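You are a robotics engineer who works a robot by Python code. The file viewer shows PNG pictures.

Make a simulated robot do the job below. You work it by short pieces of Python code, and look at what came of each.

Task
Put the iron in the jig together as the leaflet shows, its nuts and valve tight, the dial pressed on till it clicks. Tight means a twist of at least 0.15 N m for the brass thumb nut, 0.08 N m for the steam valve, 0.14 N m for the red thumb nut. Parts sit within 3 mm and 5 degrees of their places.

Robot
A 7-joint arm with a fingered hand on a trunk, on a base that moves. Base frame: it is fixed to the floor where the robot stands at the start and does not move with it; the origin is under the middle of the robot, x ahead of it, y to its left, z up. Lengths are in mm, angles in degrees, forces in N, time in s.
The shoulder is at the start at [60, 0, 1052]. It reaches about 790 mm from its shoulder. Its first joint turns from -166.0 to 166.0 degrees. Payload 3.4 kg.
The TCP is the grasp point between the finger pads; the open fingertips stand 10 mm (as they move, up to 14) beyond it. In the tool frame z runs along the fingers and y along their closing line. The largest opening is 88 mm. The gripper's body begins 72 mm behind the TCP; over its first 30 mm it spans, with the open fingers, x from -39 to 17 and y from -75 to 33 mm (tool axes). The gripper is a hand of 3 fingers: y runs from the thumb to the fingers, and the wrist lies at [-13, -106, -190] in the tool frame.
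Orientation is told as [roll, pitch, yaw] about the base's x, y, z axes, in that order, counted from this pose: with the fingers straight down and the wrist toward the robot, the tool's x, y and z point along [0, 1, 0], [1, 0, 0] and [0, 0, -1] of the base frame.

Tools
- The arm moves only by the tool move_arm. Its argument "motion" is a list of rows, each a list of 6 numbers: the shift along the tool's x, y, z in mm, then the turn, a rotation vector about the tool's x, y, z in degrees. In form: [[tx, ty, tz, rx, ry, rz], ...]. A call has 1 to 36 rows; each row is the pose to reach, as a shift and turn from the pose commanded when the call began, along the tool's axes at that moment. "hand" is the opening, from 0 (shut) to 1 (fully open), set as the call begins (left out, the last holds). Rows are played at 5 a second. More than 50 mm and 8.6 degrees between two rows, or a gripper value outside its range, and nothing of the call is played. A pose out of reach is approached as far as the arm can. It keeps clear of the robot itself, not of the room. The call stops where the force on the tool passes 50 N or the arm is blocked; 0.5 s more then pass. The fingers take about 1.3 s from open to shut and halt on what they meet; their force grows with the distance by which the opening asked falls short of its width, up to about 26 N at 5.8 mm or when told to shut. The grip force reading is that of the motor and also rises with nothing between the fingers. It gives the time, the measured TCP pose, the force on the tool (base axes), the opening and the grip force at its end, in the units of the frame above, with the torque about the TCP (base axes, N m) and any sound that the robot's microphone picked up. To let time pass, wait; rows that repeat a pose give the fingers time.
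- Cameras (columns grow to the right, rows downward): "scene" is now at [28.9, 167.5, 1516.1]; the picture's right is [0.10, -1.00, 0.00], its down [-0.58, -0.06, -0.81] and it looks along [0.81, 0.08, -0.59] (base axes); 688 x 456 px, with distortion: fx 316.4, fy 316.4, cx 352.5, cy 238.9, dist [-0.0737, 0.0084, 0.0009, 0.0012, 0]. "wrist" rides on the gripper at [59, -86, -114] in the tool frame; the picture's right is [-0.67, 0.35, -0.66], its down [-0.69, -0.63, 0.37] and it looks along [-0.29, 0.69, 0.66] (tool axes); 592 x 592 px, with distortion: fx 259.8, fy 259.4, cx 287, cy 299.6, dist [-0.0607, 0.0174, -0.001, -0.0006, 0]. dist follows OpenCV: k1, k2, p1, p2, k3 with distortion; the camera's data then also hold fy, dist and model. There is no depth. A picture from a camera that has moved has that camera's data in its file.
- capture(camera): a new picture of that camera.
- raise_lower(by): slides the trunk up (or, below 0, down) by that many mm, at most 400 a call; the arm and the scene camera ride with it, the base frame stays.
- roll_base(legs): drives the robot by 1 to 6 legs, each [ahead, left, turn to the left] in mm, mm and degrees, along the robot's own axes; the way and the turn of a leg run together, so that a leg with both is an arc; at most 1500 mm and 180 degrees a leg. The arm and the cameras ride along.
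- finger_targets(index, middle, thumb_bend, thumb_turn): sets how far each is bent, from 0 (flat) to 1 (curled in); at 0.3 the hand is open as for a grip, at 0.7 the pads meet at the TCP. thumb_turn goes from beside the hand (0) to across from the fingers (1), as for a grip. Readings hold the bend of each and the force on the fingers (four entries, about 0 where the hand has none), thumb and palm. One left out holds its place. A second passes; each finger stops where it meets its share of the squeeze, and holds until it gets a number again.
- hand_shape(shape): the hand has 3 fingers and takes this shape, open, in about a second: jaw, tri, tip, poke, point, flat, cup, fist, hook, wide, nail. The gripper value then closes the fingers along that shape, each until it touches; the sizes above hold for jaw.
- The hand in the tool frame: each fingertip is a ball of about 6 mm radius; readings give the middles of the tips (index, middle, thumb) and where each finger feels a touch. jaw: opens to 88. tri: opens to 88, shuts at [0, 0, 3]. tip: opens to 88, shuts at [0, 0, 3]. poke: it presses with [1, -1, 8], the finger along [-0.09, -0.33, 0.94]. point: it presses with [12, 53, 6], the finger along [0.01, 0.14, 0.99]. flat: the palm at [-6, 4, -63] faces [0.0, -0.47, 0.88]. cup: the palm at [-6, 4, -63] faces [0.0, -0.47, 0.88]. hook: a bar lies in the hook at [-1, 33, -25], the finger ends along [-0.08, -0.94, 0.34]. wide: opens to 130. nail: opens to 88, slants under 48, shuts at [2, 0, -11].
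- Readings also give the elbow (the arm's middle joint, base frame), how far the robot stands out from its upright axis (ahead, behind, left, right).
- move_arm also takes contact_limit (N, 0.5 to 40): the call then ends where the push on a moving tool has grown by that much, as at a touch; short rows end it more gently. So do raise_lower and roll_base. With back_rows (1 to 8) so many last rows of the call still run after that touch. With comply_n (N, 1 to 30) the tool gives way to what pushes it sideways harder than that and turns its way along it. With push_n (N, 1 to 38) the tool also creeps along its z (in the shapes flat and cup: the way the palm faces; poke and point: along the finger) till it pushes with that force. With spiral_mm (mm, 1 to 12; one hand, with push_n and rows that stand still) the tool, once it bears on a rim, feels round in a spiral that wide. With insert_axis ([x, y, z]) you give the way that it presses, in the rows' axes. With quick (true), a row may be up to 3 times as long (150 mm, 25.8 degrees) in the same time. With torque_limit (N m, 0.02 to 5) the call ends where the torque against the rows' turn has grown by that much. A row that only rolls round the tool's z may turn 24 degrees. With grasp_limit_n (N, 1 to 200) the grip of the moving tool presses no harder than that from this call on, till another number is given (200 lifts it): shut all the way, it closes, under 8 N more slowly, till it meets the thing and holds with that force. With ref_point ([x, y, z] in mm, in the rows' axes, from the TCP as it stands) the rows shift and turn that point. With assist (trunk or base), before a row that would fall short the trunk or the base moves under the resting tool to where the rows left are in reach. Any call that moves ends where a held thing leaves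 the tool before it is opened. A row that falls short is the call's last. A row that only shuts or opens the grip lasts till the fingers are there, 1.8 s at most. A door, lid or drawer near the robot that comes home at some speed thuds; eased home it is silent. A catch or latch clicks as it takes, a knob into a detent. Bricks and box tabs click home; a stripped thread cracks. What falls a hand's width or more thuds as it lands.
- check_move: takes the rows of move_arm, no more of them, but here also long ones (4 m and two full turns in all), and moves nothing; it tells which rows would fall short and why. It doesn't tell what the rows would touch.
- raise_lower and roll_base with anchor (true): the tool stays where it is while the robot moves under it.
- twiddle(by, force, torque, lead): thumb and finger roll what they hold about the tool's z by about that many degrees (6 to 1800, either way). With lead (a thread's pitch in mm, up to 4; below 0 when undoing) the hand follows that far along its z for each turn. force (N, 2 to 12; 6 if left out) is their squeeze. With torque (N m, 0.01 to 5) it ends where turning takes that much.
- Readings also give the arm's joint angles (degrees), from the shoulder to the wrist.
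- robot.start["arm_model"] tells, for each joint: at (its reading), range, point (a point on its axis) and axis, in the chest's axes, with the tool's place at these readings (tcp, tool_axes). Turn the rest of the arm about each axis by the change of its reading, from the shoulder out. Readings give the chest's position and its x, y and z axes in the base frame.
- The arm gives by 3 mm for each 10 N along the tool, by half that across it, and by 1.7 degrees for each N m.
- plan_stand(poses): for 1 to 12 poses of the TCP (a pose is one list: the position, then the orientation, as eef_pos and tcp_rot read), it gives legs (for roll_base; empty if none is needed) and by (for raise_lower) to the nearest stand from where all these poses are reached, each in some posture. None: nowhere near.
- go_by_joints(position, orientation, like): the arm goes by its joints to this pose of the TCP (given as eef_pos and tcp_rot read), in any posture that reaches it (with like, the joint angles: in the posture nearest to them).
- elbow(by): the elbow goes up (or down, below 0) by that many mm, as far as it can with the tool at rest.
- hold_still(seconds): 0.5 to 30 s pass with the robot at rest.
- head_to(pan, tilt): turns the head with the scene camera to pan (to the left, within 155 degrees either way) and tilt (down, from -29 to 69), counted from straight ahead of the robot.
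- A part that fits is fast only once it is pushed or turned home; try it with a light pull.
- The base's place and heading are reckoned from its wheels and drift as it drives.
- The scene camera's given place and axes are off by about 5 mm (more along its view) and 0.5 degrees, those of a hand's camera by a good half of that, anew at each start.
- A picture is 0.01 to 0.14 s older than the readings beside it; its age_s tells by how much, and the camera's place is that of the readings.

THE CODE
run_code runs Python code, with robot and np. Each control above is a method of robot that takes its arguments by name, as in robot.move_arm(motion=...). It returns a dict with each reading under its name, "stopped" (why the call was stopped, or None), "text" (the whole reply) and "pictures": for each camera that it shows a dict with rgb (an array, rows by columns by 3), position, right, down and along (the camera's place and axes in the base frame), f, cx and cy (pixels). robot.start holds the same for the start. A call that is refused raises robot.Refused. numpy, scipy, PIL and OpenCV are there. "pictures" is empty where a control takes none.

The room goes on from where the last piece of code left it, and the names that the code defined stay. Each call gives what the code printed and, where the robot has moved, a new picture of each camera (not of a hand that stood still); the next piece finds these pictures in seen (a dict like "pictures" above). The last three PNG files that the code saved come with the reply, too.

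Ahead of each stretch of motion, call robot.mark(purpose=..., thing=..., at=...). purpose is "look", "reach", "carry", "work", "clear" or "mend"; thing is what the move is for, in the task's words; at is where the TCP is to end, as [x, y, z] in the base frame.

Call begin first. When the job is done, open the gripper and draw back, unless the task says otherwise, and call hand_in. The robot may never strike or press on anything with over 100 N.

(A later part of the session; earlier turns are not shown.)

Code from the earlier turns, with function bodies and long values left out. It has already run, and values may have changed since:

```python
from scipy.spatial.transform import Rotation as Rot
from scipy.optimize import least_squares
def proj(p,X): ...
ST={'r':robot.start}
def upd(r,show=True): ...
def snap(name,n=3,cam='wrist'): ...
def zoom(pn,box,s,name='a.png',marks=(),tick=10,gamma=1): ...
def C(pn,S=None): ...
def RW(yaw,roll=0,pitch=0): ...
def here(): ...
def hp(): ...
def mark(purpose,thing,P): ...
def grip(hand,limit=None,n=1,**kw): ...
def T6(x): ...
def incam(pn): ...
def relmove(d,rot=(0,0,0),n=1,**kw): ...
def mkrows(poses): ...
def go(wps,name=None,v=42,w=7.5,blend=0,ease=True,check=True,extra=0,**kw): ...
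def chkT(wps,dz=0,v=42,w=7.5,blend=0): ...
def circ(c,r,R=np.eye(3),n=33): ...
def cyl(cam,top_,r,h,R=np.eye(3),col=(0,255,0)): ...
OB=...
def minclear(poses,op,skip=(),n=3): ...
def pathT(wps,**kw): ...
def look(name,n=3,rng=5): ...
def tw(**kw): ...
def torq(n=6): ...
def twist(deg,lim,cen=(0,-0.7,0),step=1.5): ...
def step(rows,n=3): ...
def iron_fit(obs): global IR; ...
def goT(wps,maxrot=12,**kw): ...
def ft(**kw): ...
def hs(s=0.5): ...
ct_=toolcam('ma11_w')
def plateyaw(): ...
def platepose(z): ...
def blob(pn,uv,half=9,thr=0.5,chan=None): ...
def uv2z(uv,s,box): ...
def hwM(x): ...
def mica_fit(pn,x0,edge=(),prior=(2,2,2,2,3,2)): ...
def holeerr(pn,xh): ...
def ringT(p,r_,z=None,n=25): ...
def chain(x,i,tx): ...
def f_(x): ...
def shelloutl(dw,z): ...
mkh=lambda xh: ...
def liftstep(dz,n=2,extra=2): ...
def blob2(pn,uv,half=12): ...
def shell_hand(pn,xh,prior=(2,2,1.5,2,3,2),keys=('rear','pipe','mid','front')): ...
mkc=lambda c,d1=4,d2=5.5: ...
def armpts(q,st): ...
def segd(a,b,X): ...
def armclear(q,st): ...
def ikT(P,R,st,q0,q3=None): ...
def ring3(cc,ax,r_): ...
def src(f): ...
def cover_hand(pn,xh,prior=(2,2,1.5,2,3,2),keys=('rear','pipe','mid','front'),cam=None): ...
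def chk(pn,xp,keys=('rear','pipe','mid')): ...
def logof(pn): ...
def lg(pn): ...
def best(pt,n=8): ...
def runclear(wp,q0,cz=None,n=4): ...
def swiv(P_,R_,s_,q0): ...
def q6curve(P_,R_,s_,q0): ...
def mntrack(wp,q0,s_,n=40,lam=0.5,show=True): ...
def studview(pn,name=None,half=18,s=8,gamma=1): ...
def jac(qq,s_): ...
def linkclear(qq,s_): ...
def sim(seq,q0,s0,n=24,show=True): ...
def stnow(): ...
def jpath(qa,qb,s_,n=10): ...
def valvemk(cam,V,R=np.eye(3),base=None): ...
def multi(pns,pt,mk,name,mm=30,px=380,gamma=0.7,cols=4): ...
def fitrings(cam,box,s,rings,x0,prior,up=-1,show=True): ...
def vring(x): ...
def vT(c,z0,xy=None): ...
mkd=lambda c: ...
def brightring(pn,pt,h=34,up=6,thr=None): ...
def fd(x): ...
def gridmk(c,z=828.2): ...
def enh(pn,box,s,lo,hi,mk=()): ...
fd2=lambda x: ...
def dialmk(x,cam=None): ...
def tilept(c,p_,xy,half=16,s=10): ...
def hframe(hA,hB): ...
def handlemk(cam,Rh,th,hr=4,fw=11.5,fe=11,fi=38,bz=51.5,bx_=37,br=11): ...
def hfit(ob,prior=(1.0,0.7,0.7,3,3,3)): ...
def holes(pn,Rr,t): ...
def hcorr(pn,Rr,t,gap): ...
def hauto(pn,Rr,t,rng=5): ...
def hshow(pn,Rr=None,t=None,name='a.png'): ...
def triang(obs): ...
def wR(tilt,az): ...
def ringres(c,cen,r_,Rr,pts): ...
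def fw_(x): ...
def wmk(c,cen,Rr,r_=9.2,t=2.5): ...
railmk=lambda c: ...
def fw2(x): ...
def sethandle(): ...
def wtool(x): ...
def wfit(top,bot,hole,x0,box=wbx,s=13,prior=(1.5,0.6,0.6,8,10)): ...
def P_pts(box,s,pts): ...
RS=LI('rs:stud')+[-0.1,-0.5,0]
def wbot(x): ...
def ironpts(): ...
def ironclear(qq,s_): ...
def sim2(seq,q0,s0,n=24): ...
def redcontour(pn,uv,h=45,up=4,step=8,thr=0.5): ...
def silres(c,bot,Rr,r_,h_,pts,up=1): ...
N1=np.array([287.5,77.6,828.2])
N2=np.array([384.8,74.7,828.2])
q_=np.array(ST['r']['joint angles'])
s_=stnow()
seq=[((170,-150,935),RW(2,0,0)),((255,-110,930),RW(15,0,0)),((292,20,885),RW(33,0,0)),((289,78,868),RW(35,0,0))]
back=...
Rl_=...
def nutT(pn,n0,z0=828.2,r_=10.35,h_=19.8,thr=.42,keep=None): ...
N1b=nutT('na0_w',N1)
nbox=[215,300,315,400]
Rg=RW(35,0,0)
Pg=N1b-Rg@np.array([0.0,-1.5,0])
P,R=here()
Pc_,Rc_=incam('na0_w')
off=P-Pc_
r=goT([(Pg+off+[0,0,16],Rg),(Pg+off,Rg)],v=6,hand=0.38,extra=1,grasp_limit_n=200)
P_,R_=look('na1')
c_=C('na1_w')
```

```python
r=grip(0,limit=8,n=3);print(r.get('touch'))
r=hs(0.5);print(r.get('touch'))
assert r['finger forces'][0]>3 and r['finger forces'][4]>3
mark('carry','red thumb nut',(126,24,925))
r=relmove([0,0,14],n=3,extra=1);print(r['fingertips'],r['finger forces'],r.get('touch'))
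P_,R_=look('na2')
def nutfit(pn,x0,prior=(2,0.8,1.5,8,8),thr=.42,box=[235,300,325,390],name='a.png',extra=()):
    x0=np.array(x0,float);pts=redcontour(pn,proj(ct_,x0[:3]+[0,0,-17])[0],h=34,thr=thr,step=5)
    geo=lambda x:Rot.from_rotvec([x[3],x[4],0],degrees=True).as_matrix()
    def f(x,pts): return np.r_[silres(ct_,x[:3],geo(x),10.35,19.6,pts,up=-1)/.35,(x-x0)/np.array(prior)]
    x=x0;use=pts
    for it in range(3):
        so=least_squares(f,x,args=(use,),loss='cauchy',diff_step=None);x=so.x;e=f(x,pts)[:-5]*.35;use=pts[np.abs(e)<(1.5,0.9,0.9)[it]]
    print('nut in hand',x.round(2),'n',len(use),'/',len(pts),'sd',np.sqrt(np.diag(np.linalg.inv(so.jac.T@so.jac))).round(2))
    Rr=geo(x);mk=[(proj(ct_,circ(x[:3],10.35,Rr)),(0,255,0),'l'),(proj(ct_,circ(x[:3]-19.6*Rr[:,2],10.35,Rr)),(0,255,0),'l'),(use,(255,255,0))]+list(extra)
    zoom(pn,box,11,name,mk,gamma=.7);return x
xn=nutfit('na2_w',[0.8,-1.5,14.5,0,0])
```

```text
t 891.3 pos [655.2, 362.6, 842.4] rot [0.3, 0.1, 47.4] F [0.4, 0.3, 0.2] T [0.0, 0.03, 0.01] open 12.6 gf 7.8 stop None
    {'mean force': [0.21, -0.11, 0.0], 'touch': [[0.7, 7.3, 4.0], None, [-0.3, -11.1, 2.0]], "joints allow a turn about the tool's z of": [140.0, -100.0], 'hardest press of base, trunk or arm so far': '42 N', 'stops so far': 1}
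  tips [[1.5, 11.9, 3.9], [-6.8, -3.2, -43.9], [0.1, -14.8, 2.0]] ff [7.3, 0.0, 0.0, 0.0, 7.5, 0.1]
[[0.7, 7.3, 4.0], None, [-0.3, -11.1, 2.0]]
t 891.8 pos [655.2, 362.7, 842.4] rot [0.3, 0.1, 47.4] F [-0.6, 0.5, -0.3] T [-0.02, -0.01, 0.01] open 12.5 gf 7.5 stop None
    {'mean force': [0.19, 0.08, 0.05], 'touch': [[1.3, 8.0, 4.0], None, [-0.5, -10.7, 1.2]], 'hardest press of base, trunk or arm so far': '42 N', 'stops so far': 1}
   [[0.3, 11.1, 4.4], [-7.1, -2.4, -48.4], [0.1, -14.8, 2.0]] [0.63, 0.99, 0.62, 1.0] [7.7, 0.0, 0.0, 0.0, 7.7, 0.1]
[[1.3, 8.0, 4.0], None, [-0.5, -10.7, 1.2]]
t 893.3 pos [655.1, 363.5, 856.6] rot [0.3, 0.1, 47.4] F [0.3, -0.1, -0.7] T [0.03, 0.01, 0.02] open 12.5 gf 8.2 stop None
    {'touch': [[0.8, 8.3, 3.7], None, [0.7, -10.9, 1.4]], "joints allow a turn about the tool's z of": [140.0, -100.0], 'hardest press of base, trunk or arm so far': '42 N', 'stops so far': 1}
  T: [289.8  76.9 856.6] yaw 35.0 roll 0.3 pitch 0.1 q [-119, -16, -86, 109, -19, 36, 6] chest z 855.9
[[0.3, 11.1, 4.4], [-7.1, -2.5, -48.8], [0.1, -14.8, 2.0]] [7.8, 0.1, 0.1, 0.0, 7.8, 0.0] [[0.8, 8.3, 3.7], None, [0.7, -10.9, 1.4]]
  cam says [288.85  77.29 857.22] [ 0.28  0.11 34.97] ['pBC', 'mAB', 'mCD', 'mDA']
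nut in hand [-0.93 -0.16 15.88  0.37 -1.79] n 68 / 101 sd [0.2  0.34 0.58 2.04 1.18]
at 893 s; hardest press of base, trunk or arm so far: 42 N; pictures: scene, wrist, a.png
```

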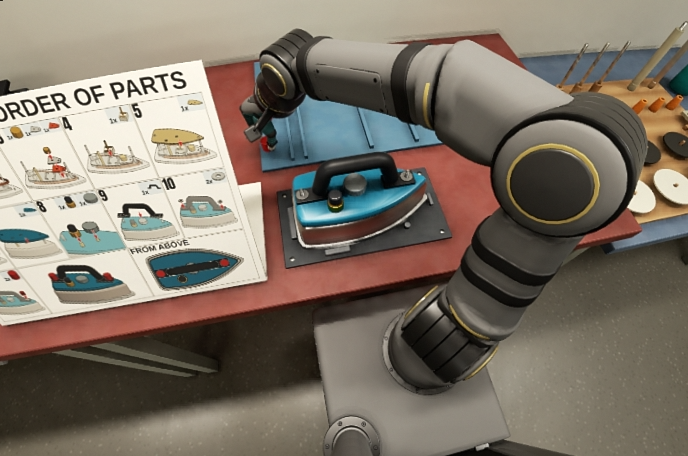

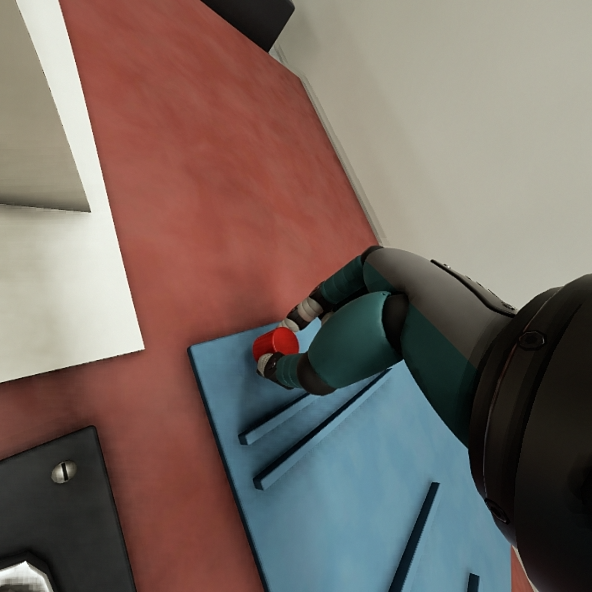

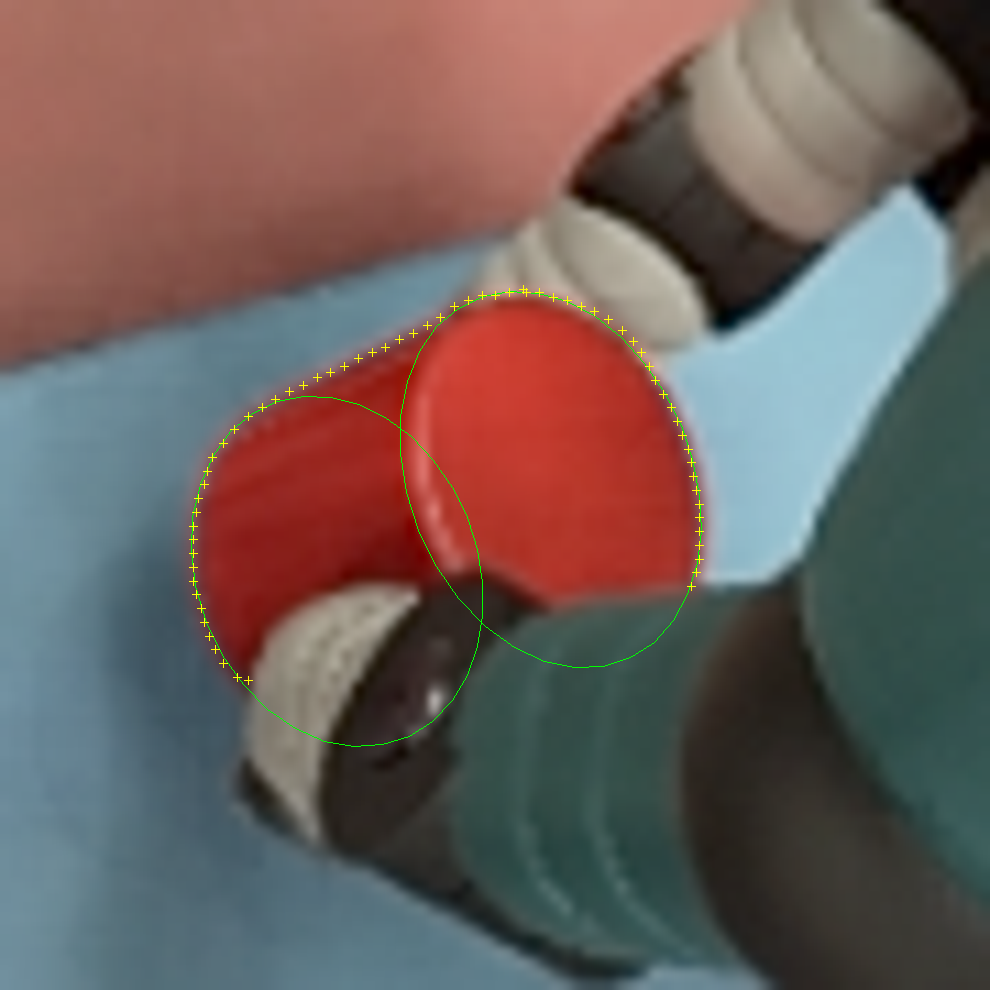

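```python
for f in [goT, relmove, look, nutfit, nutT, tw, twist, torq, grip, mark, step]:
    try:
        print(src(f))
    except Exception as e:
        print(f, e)
print(back)
print(here())
```

```text
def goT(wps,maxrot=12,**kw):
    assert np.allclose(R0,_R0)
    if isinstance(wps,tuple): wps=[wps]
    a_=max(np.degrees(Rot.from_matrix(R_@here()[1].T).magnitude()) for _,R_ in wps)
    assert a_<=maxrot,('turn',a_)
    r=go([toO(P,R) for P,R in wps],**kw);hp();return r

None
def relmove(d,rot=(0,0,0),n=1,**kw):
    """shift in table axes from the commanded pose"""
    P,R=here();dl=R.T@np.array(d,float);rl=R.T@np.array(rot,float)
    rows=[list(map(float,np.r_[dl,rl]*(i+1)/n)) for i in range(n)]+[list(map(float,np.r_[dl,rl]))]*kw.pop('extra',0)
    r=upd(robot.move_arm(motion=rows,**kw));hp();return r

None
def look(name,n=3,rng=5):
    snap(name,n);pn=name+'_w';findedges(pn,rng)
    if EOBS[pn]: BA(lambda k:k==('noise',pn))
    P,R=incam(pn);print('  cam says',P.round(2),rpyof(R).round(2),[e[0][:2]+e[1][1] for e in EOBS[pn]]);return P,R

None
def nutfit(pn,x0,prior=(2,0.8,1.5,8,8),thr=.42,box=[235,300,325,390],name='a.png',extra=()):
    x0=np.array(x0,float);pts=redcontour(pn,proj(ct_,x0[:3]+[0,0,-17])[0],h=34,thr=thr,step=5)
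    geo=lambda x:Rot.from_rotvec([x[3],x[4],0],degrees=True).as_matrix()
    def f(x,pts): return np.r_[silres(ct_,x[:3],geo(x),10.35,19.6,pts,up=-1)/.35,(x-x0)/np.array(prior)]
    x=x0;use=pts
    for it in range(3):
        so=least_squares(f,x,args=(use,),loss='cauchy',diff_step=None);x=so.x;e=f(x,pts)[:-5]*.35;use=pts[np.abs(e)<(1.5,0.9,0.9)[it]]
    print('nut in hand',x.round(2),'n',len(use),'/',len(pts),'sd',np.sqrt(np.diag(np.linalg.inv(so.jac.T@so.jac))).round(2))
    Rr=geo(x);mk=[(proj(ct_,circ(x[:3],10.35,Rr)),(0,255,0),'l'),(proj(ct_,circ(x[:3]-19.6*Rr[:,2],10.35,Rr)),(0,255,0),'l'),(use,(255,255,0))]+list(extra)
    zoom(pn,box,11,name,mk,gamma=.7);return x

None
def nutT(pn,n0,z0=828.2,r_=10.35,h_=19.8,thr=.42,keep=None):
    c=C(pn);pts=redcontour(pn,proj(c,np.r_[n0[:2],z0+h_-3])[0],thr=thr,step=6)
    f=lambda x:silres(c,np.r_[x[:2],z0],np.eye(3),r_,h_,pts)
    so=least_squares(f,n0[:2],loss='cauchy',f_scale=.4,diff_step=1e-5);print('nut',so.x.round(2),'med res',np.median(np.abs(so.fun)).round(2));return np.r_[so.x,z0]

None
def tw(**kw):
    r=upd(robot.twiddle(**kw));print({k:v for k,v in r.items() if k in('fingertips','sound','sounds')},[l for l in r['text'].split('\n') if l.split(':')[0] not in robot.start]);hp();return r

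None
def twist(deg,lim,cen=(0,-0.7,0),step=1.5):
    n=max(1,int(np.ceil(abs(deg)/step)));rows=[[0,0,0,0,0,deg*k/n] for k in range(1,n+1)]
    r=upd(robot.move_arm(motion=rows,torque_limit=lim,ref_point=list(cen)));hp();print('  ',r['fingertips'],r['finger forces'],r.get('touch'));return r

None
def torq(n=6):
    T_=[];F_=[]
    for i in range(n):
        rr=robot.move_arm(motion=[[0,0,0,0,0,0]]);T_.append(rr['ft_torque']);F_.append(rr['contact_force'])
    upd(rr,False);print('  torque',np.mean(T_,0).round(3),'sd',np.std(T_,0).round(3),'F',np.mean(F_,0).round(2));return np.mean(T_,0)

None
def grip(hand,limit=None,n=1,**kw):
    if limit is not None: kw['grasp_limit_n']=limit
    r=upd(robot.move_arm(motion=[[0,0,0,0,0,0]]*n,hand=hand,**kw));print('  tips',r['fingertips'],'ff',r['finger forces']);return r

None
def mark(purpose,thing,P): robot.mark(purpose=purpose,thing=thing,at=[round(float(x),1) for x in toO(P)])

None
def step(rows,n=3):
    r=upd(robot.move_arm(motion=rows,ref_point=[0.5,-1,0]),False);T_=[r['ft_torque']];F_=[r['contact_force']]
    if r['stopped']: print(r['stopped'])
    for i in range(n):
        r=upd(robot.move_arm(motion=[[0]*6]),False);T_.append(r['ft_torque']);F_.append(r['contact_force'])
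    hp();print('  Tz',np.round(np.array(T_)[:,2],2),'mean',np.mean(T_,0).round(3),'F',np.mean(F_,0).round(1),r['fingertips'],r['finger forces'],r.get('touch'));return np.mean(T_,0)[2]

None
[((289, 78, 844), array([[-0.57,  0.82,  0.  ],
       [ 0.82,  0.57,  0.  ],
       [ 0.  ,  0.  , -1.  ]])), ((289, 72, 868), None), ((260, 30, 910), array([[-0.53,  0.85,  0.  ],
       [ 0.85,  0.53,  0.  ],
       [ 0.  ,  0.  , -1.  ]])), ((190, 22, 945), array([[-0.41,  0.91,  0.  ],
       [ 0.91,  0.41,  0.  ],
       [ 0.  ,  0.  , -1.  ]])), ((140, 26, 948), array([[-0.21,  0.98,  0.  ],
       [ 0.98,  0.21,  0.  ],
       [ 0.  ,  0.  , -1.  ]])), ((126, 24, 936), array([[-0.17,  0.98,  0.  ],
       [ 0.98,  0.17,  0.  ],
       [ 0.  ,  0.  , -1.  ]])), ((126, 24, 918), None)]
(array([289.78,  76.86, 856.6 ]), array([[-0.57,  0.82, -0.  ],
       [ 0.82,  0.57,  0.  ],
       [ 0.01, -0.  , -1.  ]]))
at 893 s; hardest press of base, trunk or arm so far: 42 N; pictures: none, as the robot has not moved
```

```python
from PIL import Image
a=robot.capture(camera='scene');b=robot.capture(camera='wrist')
Image.fromarray(a['pictures']['scene']['rgb']).resize((1376,912),Image.LANCZOS).save('s.png')
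Image.fromarray(b['pictures']['wrist']['rgb']).resize((1184,1184),Image.LANCZOS).save('w.png')
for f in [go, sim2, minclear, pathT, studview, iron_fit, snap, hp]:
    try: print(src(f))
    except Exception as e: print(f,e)
print(list(OB.keys()) if isinstance(OB,dict) else OB)
```

```text
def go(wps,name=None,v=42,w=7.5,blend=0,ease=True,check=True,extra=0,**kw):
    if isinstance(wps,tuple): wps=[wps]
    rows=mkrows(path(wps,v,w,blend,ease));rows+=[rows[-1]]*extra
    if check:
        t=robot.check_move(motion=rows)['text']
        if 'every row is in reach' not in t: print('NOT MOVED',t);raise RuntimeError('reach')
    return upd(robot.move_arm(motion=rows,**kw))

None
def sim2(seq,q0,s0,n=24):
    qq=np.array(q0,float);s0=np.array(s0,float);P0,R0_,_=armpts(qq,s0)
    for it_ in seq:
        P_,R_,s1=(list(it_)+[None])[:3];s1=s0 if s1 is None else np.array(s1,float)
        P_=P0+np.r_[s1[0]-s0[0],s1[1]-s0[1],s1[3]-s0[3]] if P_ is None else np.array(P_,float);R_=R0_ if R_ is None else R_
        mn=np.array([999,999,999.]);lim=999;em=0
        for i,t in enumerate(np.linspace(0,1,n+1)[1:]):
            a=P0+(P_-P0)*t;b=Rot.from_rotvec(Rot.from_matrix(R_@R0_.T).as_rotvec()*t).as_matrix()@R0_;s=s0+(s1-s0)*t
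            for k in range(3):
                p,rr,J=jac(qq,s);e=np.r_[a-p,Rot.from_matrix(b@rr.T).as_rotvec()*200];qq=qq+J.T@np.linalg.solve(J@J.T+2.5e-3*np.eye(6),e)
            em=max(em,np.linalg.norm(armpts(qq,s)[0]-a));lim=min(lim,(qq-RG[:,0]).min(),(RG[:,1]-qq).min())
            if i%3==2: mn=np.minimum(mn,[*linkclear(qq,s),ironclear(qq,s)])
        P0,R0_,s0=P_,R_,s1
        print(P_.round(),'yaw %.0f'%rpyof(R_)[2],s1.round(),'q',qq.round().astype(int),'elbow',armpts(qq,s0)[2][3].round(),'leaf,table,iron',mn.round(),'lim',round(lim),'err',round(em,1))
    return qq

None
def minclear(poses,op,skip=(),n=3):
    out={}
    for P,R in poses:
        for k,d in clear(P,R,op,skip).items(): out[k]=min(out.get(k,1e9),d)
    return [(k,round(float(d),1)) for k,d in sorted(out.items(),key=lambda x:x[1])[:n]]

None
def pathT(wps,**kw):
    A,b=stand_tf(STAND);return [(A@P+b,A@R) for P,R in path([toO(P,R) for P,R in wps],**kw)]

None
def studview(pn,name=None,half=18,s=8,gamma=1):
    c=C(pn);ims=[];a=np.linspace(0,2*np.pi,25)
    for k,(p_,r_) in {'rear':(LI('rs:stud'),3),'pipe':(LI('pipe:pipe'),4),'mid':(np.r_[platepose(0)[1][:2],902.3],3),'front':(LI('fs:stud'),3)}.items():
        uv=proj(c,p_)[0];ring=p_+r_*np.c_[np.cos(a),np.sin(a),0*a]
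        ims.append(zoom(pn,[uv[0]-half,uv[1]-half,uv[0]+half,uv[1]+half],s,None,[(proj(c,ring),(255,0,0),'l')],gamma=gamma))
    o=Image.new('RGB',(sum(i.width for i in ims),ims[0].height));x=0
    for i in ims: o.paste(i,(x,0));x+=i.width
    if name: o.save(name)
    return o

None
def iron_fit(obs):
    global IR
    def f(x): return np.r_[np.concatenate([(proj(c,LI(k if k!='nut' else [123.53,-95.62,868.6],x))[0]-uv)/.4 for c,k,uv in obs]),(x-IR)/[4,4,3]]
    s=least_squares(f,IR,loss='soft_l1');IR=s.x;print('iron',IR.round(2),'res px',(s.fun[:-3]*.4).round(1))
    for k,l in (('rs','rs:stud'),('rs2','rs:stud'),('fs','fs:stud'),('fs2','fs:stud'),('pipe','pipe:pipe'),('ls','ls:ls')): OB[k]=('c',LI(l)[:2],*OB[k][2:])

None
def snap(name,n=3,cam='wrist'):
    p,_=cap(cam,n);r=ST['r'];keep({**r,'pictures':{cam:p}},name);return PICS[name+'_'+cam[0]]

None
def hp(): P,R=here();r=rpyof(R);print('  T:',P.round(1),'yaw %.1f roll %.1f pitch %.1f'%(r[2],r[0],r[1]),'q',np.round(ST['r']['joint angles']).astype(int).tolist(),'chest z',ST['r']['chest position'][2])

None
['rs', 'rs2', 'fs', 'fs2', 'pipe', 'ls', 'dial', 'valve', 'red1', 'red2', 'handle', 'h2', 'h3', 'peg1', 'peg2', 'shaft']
at 893 s; hardest press of base, trunk or arm so far: 42 N; pictures: s.png, w.png
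```

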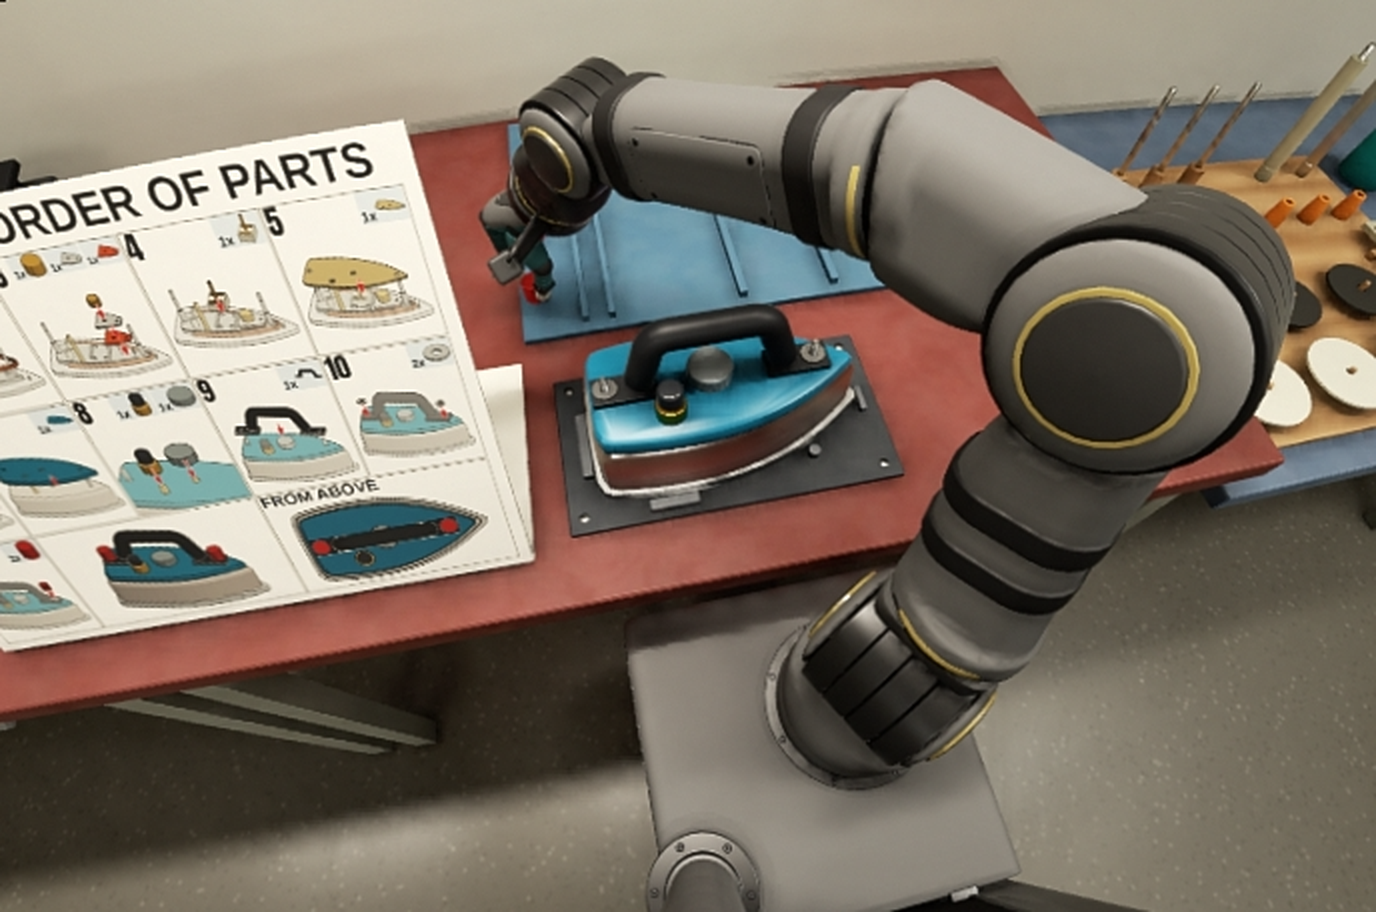

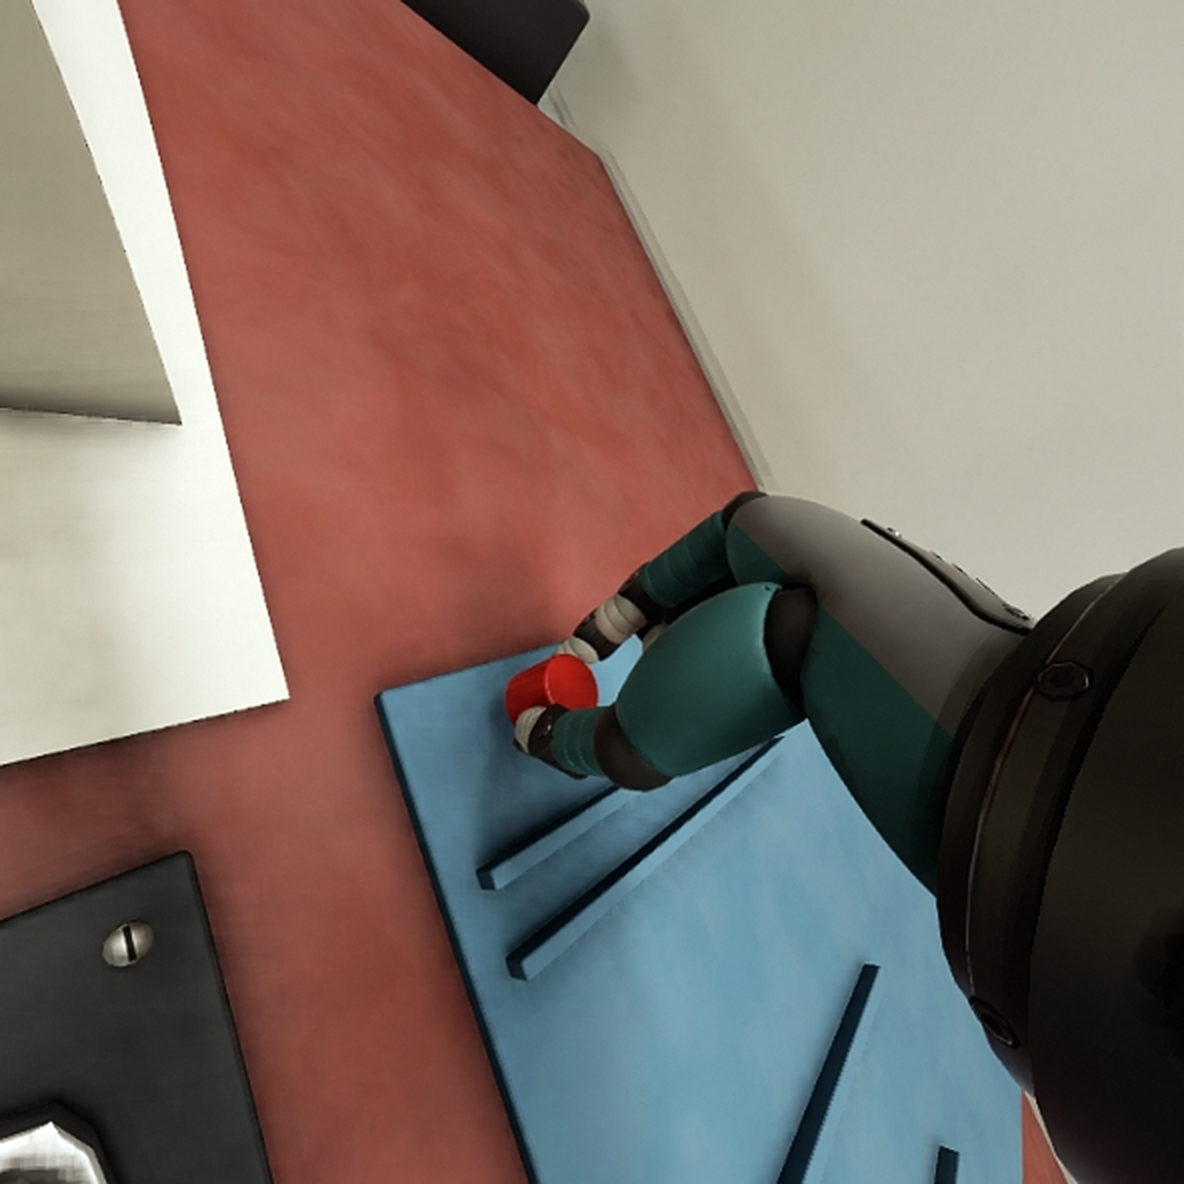

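```python
Rr_=RW(10,0,0)
nb=np.array([-0.5,-0.7,15.3])
Ph=np.r_[RS[:2],915.85+5.5]-Rr_@nb
print(Ph)
seq=[((288,70,870),RW(35,0,0)),((260,32,912),RW(32,0,0)),((190,22,946),RW(24,0,0)),((138,25,947),RW(12,0,0)),(Ph,Rr_)]
seq=[(np.array(p,float),r) for p,r in seq]
print(minclear(pathT(seq,blend=20),24,skip=('red1',),n=5))
sim2(seq,ST['r']['joint angles'],stnow())
print(chkT(seq,blend=20) if True else '')
```

```text
[124.83  24.67 936.65]
[('h3', 15.6), ('rs', 17.1), ('handle', 18.9), ('valve', 26.1), ('pipe', 40.3)]
[288.  70. 870.] yaw 35 [-163. -133.    0.  856.] q [-115  -17  -82  108  -20   38    4] elbow [ -42. -182. 1107.] leaf,table,iron [29. 41. 65.] lim 38 err 0.0
[260.  32. 912.] yaw 32 [-163. -133.    0.  856.] q [-92 -25 -57 110 -28  48  11] elbow [ -70. -227. 1100.] leaf,table,iron [25. 41. 74.] lim 37 err 0.0
[190.  22. 946.] yaw 24 [-163. -133.    0.  856.] q [-77 -35 -32 117 -35  60  29] elbow [-111. -259. 1087.] leaf,table,iron [37. 41. 95.] lim 30 err 0.0
[138.  25. 947.] yaw 12 [-163. -133.    0.  856.] q [-70 -38 -17 123 -37  68  49] elbow [-137. -263. 1082.] leaf,table,iron [ 53.  41. 123.] lim 24 err 0.0
[125.  25. 937.] yaw 10 [-163. -133.    0.  856.] q [-69 -39 -14 126 -38  69  53] elbow [-143. -267. 1079.] leaf,table,iron [ 53.  41. 130.] lim 21 err 0.0
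every row is in reach
at 893 s; hardest press of base, trunk or arm so far: 42 N; pictures: scene, wrist
```

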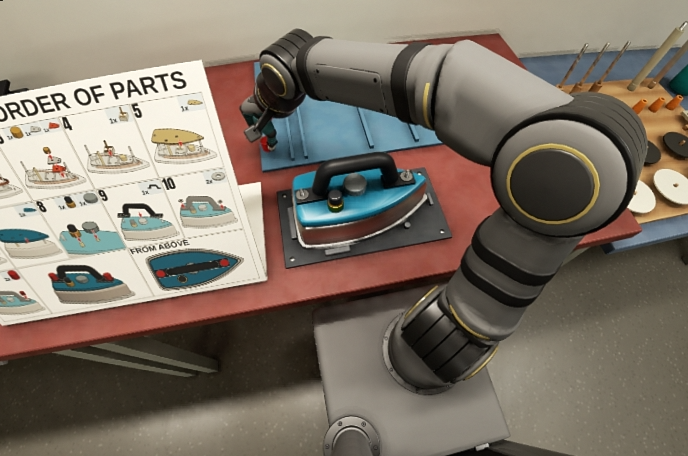

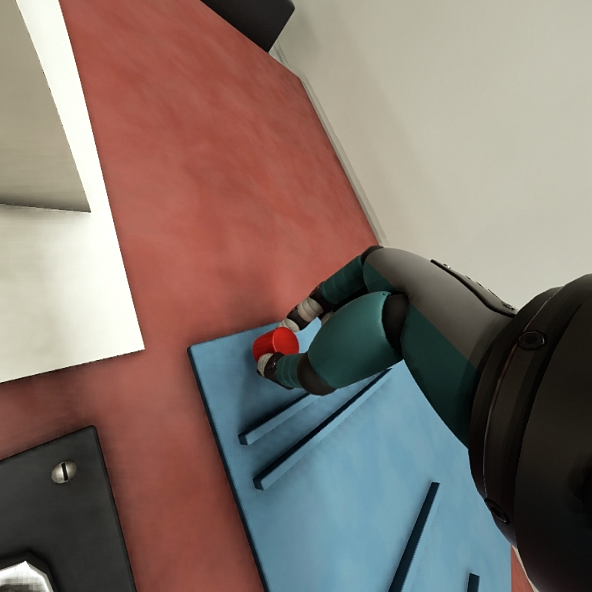

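```python
mark('carry','red thumb nut',Ph-[0,0,11])
r=goT(seq,maxrot=28,v=30,blend=20,extra=1)
print(r['stopped'],r['fingertips'],r['finger forces'])
Pn,Rn=look('nb0')
xn=nutfit('nb0_w',xn,extra=[(proj(C('nb0_w'),circ(np.r_[RS[:2],915.85],3)),(255,0,255),'l'),(proj(C('nb0_w'),circ(np.r_[RS[:2],903.3],3)),(255,0,255),'l')],box=[215,300,325,410])
print('nut bottom T',(Pn+Rn@xn[:3]).round(2))
studview('nb0_w','b.png')
```

```text
t 895.6 pos [502.9, 276.0, 937.9] rot [-0.3, -0.2, 22.4] F [-0.3, 0.7, 0.2] T [-0.02, -0.01, 0.01] open 12.5 gf 8.3 stop None
    {'touch': [[0.3, 8.4, 3.9], None, [-0.4, -11.1, 2.2]], "joints allow a turn about the tool's z of": [100.0, -160.0], 'hardest press of base, trunk or arm so far': '42 N', 'stops so far': 1}
  T: [122.4  24.  937.9] yaw 10.0 roll -0.3 pitch -0.2 q [-69, -39, -12, 126, -37, 69, 54] chest z 856.2
None [[0.3, 11.1, 4.4], [-7.1, -2.5, -48.8], [0.1, -14.8, 2.0]] [7.6, 0.0, 0.0, 0.1, 7.5, 0.1]
  cam says [122.28  25.1  938.39] [-0.09 -0.2  10.05] ['pAB', 'pBC', 'pCD', 'pDA', 'mAB', 'mCD', 'mDA']
nut in hand [ 0.22 -3.07 12.99  4.44 -0.27] n 59 / 114 sd [0.33 0.61 0.59 2.54 1.52]
nut bottom T [119.27  24.76 925.4 ]
at 896 s; hardest press of base, trunk or arm so far: 42 N; pictures: scene, wrist, a.png, b.png
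```

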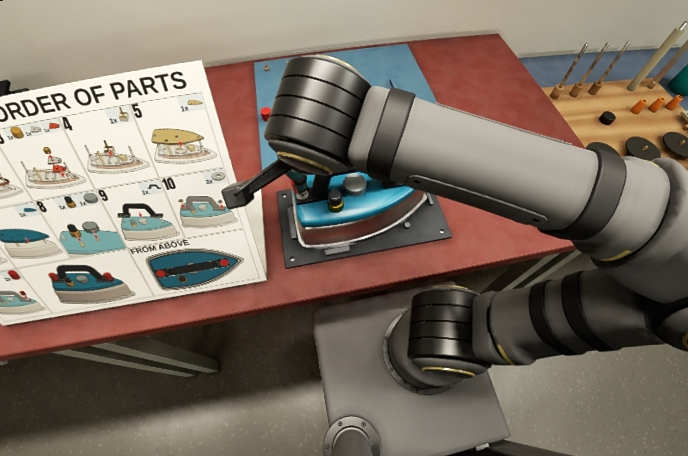

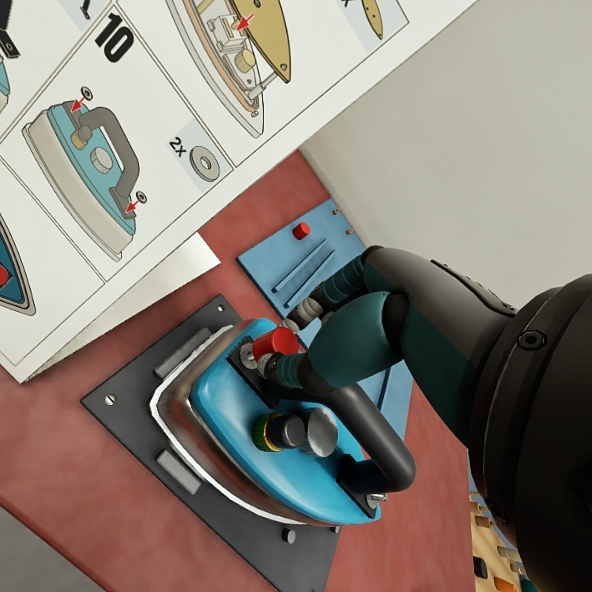

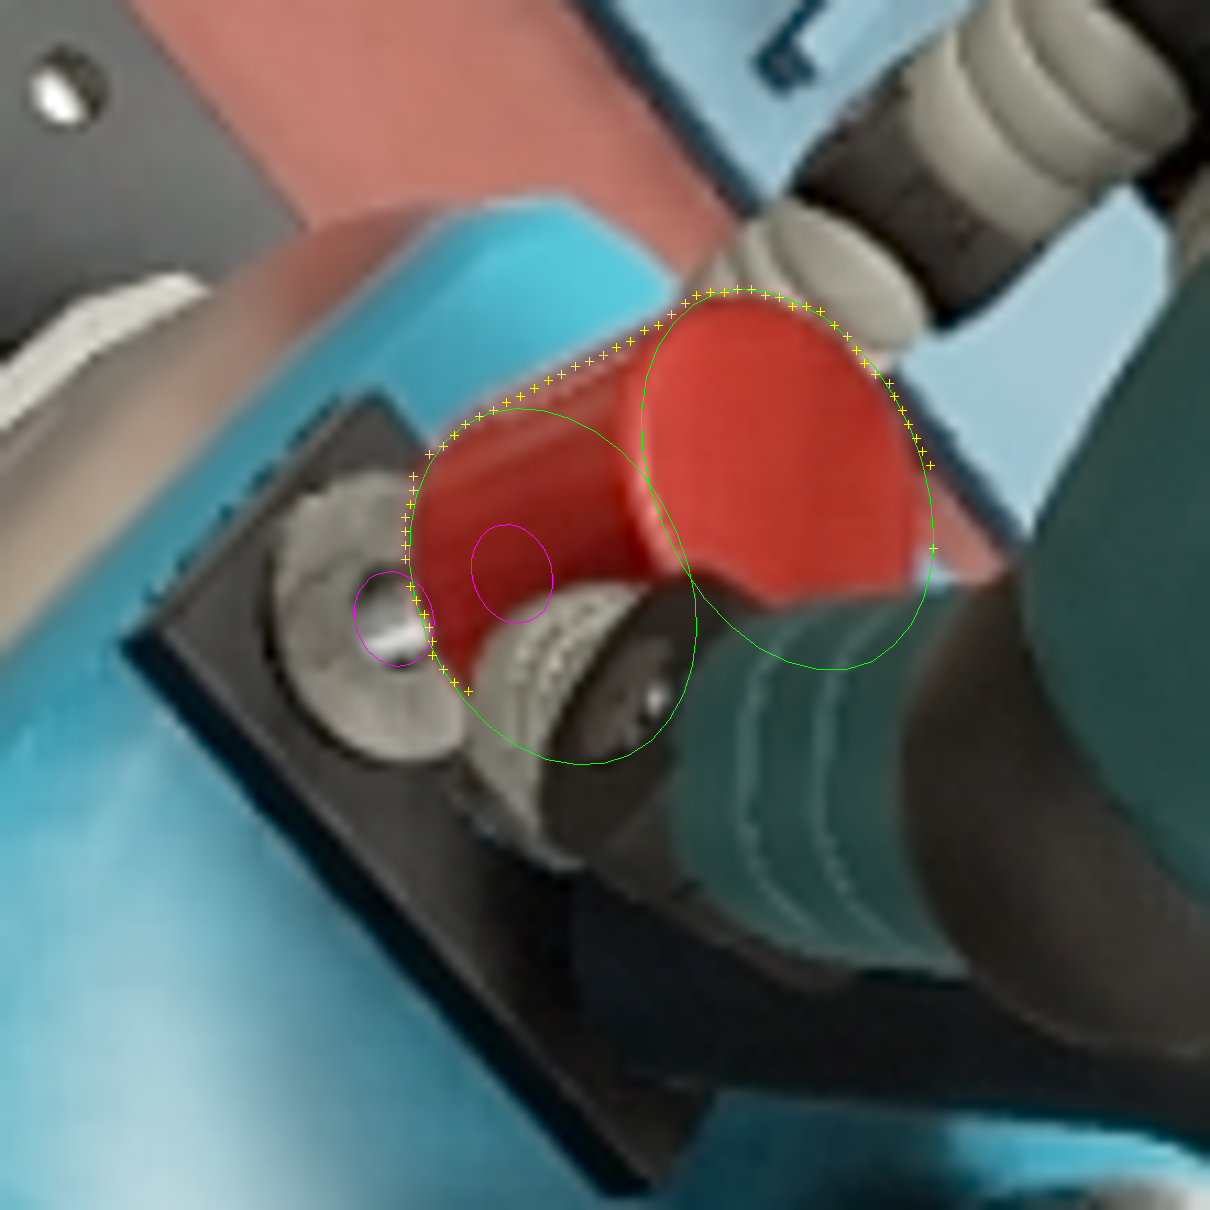

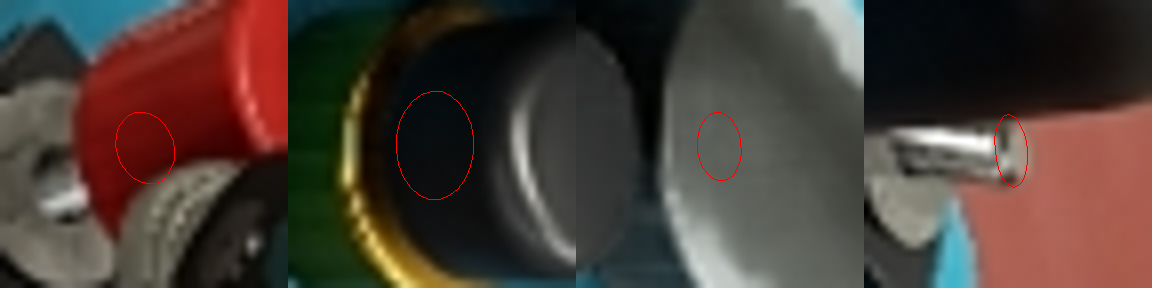

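```python
o=Image.new('RGB',(1400,700))
mk=lambda x:[(proj(ct_,circ(x[:3],10.35,np.eye(3))),(0,255,0),'l'),(proj(ct_,circ(x[:3]-[0,0,19.6],10.35,np.eye(3))),(0,255,0),'l')]
xx=np.array([-0.4,-1.35,14.7])
o.paste(zoom('na2_w',[240,310,310,380],10,None,mk(xx),gamma=.7),(0,0));o.paste(zoom('nb0_w',[240,310,310,380],10,None,mk(xx),gamma=.7),(700,0));o.save('c.png')
x1=nutfit('na2_w',[-0.3,-1.35,14.7,0,0],prior=(0.7,0.3,1.5,4,4),name='a.png')
print(Pn+Rn@xx, RS)
```

```text
nut in hand [-0.9  -0.21 15.83  0.41 -1.75] n 68 / 101 sd [0.19 0.33 0.54 1.85 1.09]
[121.07  24.45 923.69] [124.23  24.05 915.85]
at 896 s; hardest press of base, trunk or arm so far: 42 N; pictures: c.png, a.png
```

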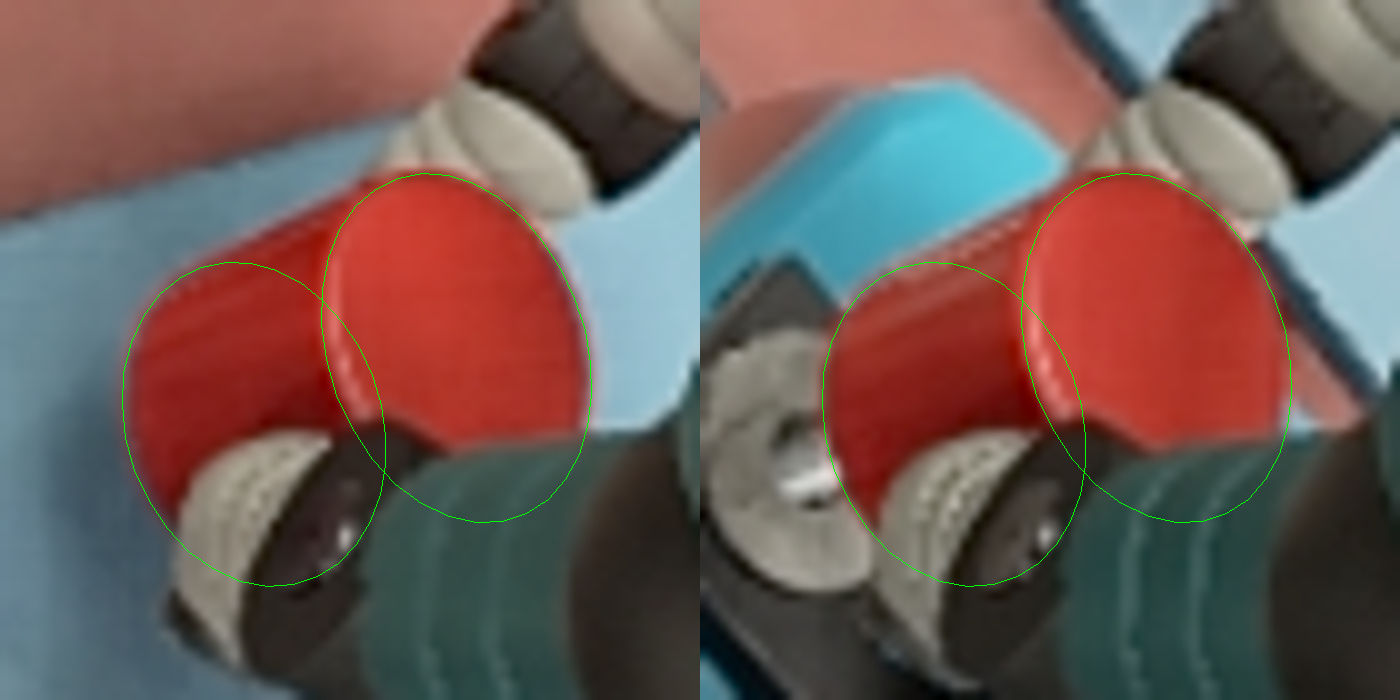

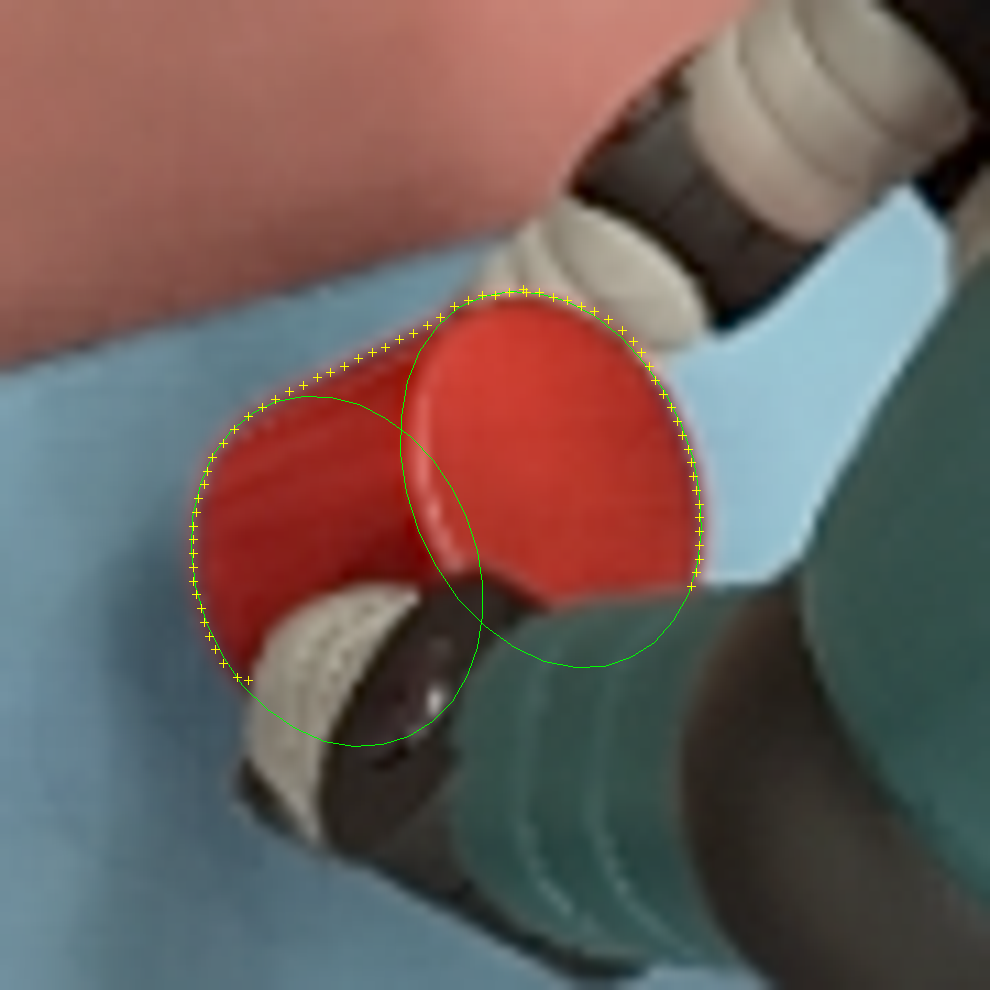

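```python
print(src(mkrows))
nb=np.array([-0.6,-0.9,15.1])
d=np.r_[RS[:2],918.2]-(Pn+Rn@nb);print(d)
P,R=here()
r=goT([(P+d,R)],v=6,extra=1,contact_limit=2)
Pn,Rn=look('nb1')
print('nut bottom',(Pn+Rn@nb).round(2))
c=C('nb1_w')
zoom('nb1_w',[225,310,315,400],11,'a.png',[(proj(c,circ(np.r_[RS[:2],915.85],3)),(255,0,255),'l'),(proj(c,circ(np.r_[RS[:2],903.3],3)),(255,0,255),'l'),(proj(ct_,circ(nb,10.35)),(0,255,0),'l'),(proj(ct_,circ(nb,3)),(0,255,0),'l')],gamma=.7);
```

```text
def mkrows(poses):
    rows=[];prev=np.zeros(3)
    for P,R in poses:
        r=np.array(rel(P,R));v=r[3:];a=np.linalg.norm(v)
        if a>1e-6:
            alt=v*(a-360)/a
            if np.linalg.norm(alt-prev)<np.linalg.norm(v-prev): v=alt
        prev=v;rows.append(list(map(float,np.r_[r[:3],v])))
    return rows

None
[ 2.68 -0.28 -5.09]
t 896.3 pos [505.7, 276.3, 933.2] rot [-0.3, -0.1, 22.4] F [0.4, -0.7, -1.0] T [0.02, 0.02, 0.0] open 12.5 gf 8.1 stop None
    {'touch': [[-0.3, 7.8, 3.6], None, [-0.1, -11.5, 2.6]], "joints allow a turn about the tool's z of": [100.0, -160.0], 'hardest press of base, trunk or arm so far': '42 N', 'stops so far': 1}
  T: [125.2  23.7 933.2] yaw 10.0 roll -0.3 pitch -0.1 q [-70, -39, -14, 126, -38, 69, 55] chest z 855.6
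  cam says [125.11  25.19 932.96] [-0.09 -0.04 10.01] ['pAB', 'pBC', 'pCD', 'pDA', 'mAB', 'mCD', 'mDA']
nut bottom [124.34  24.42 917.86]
at 896 s; hardest press of base, trunk or arm so far: 42 N; pictures: scene, wrist, a.png
```

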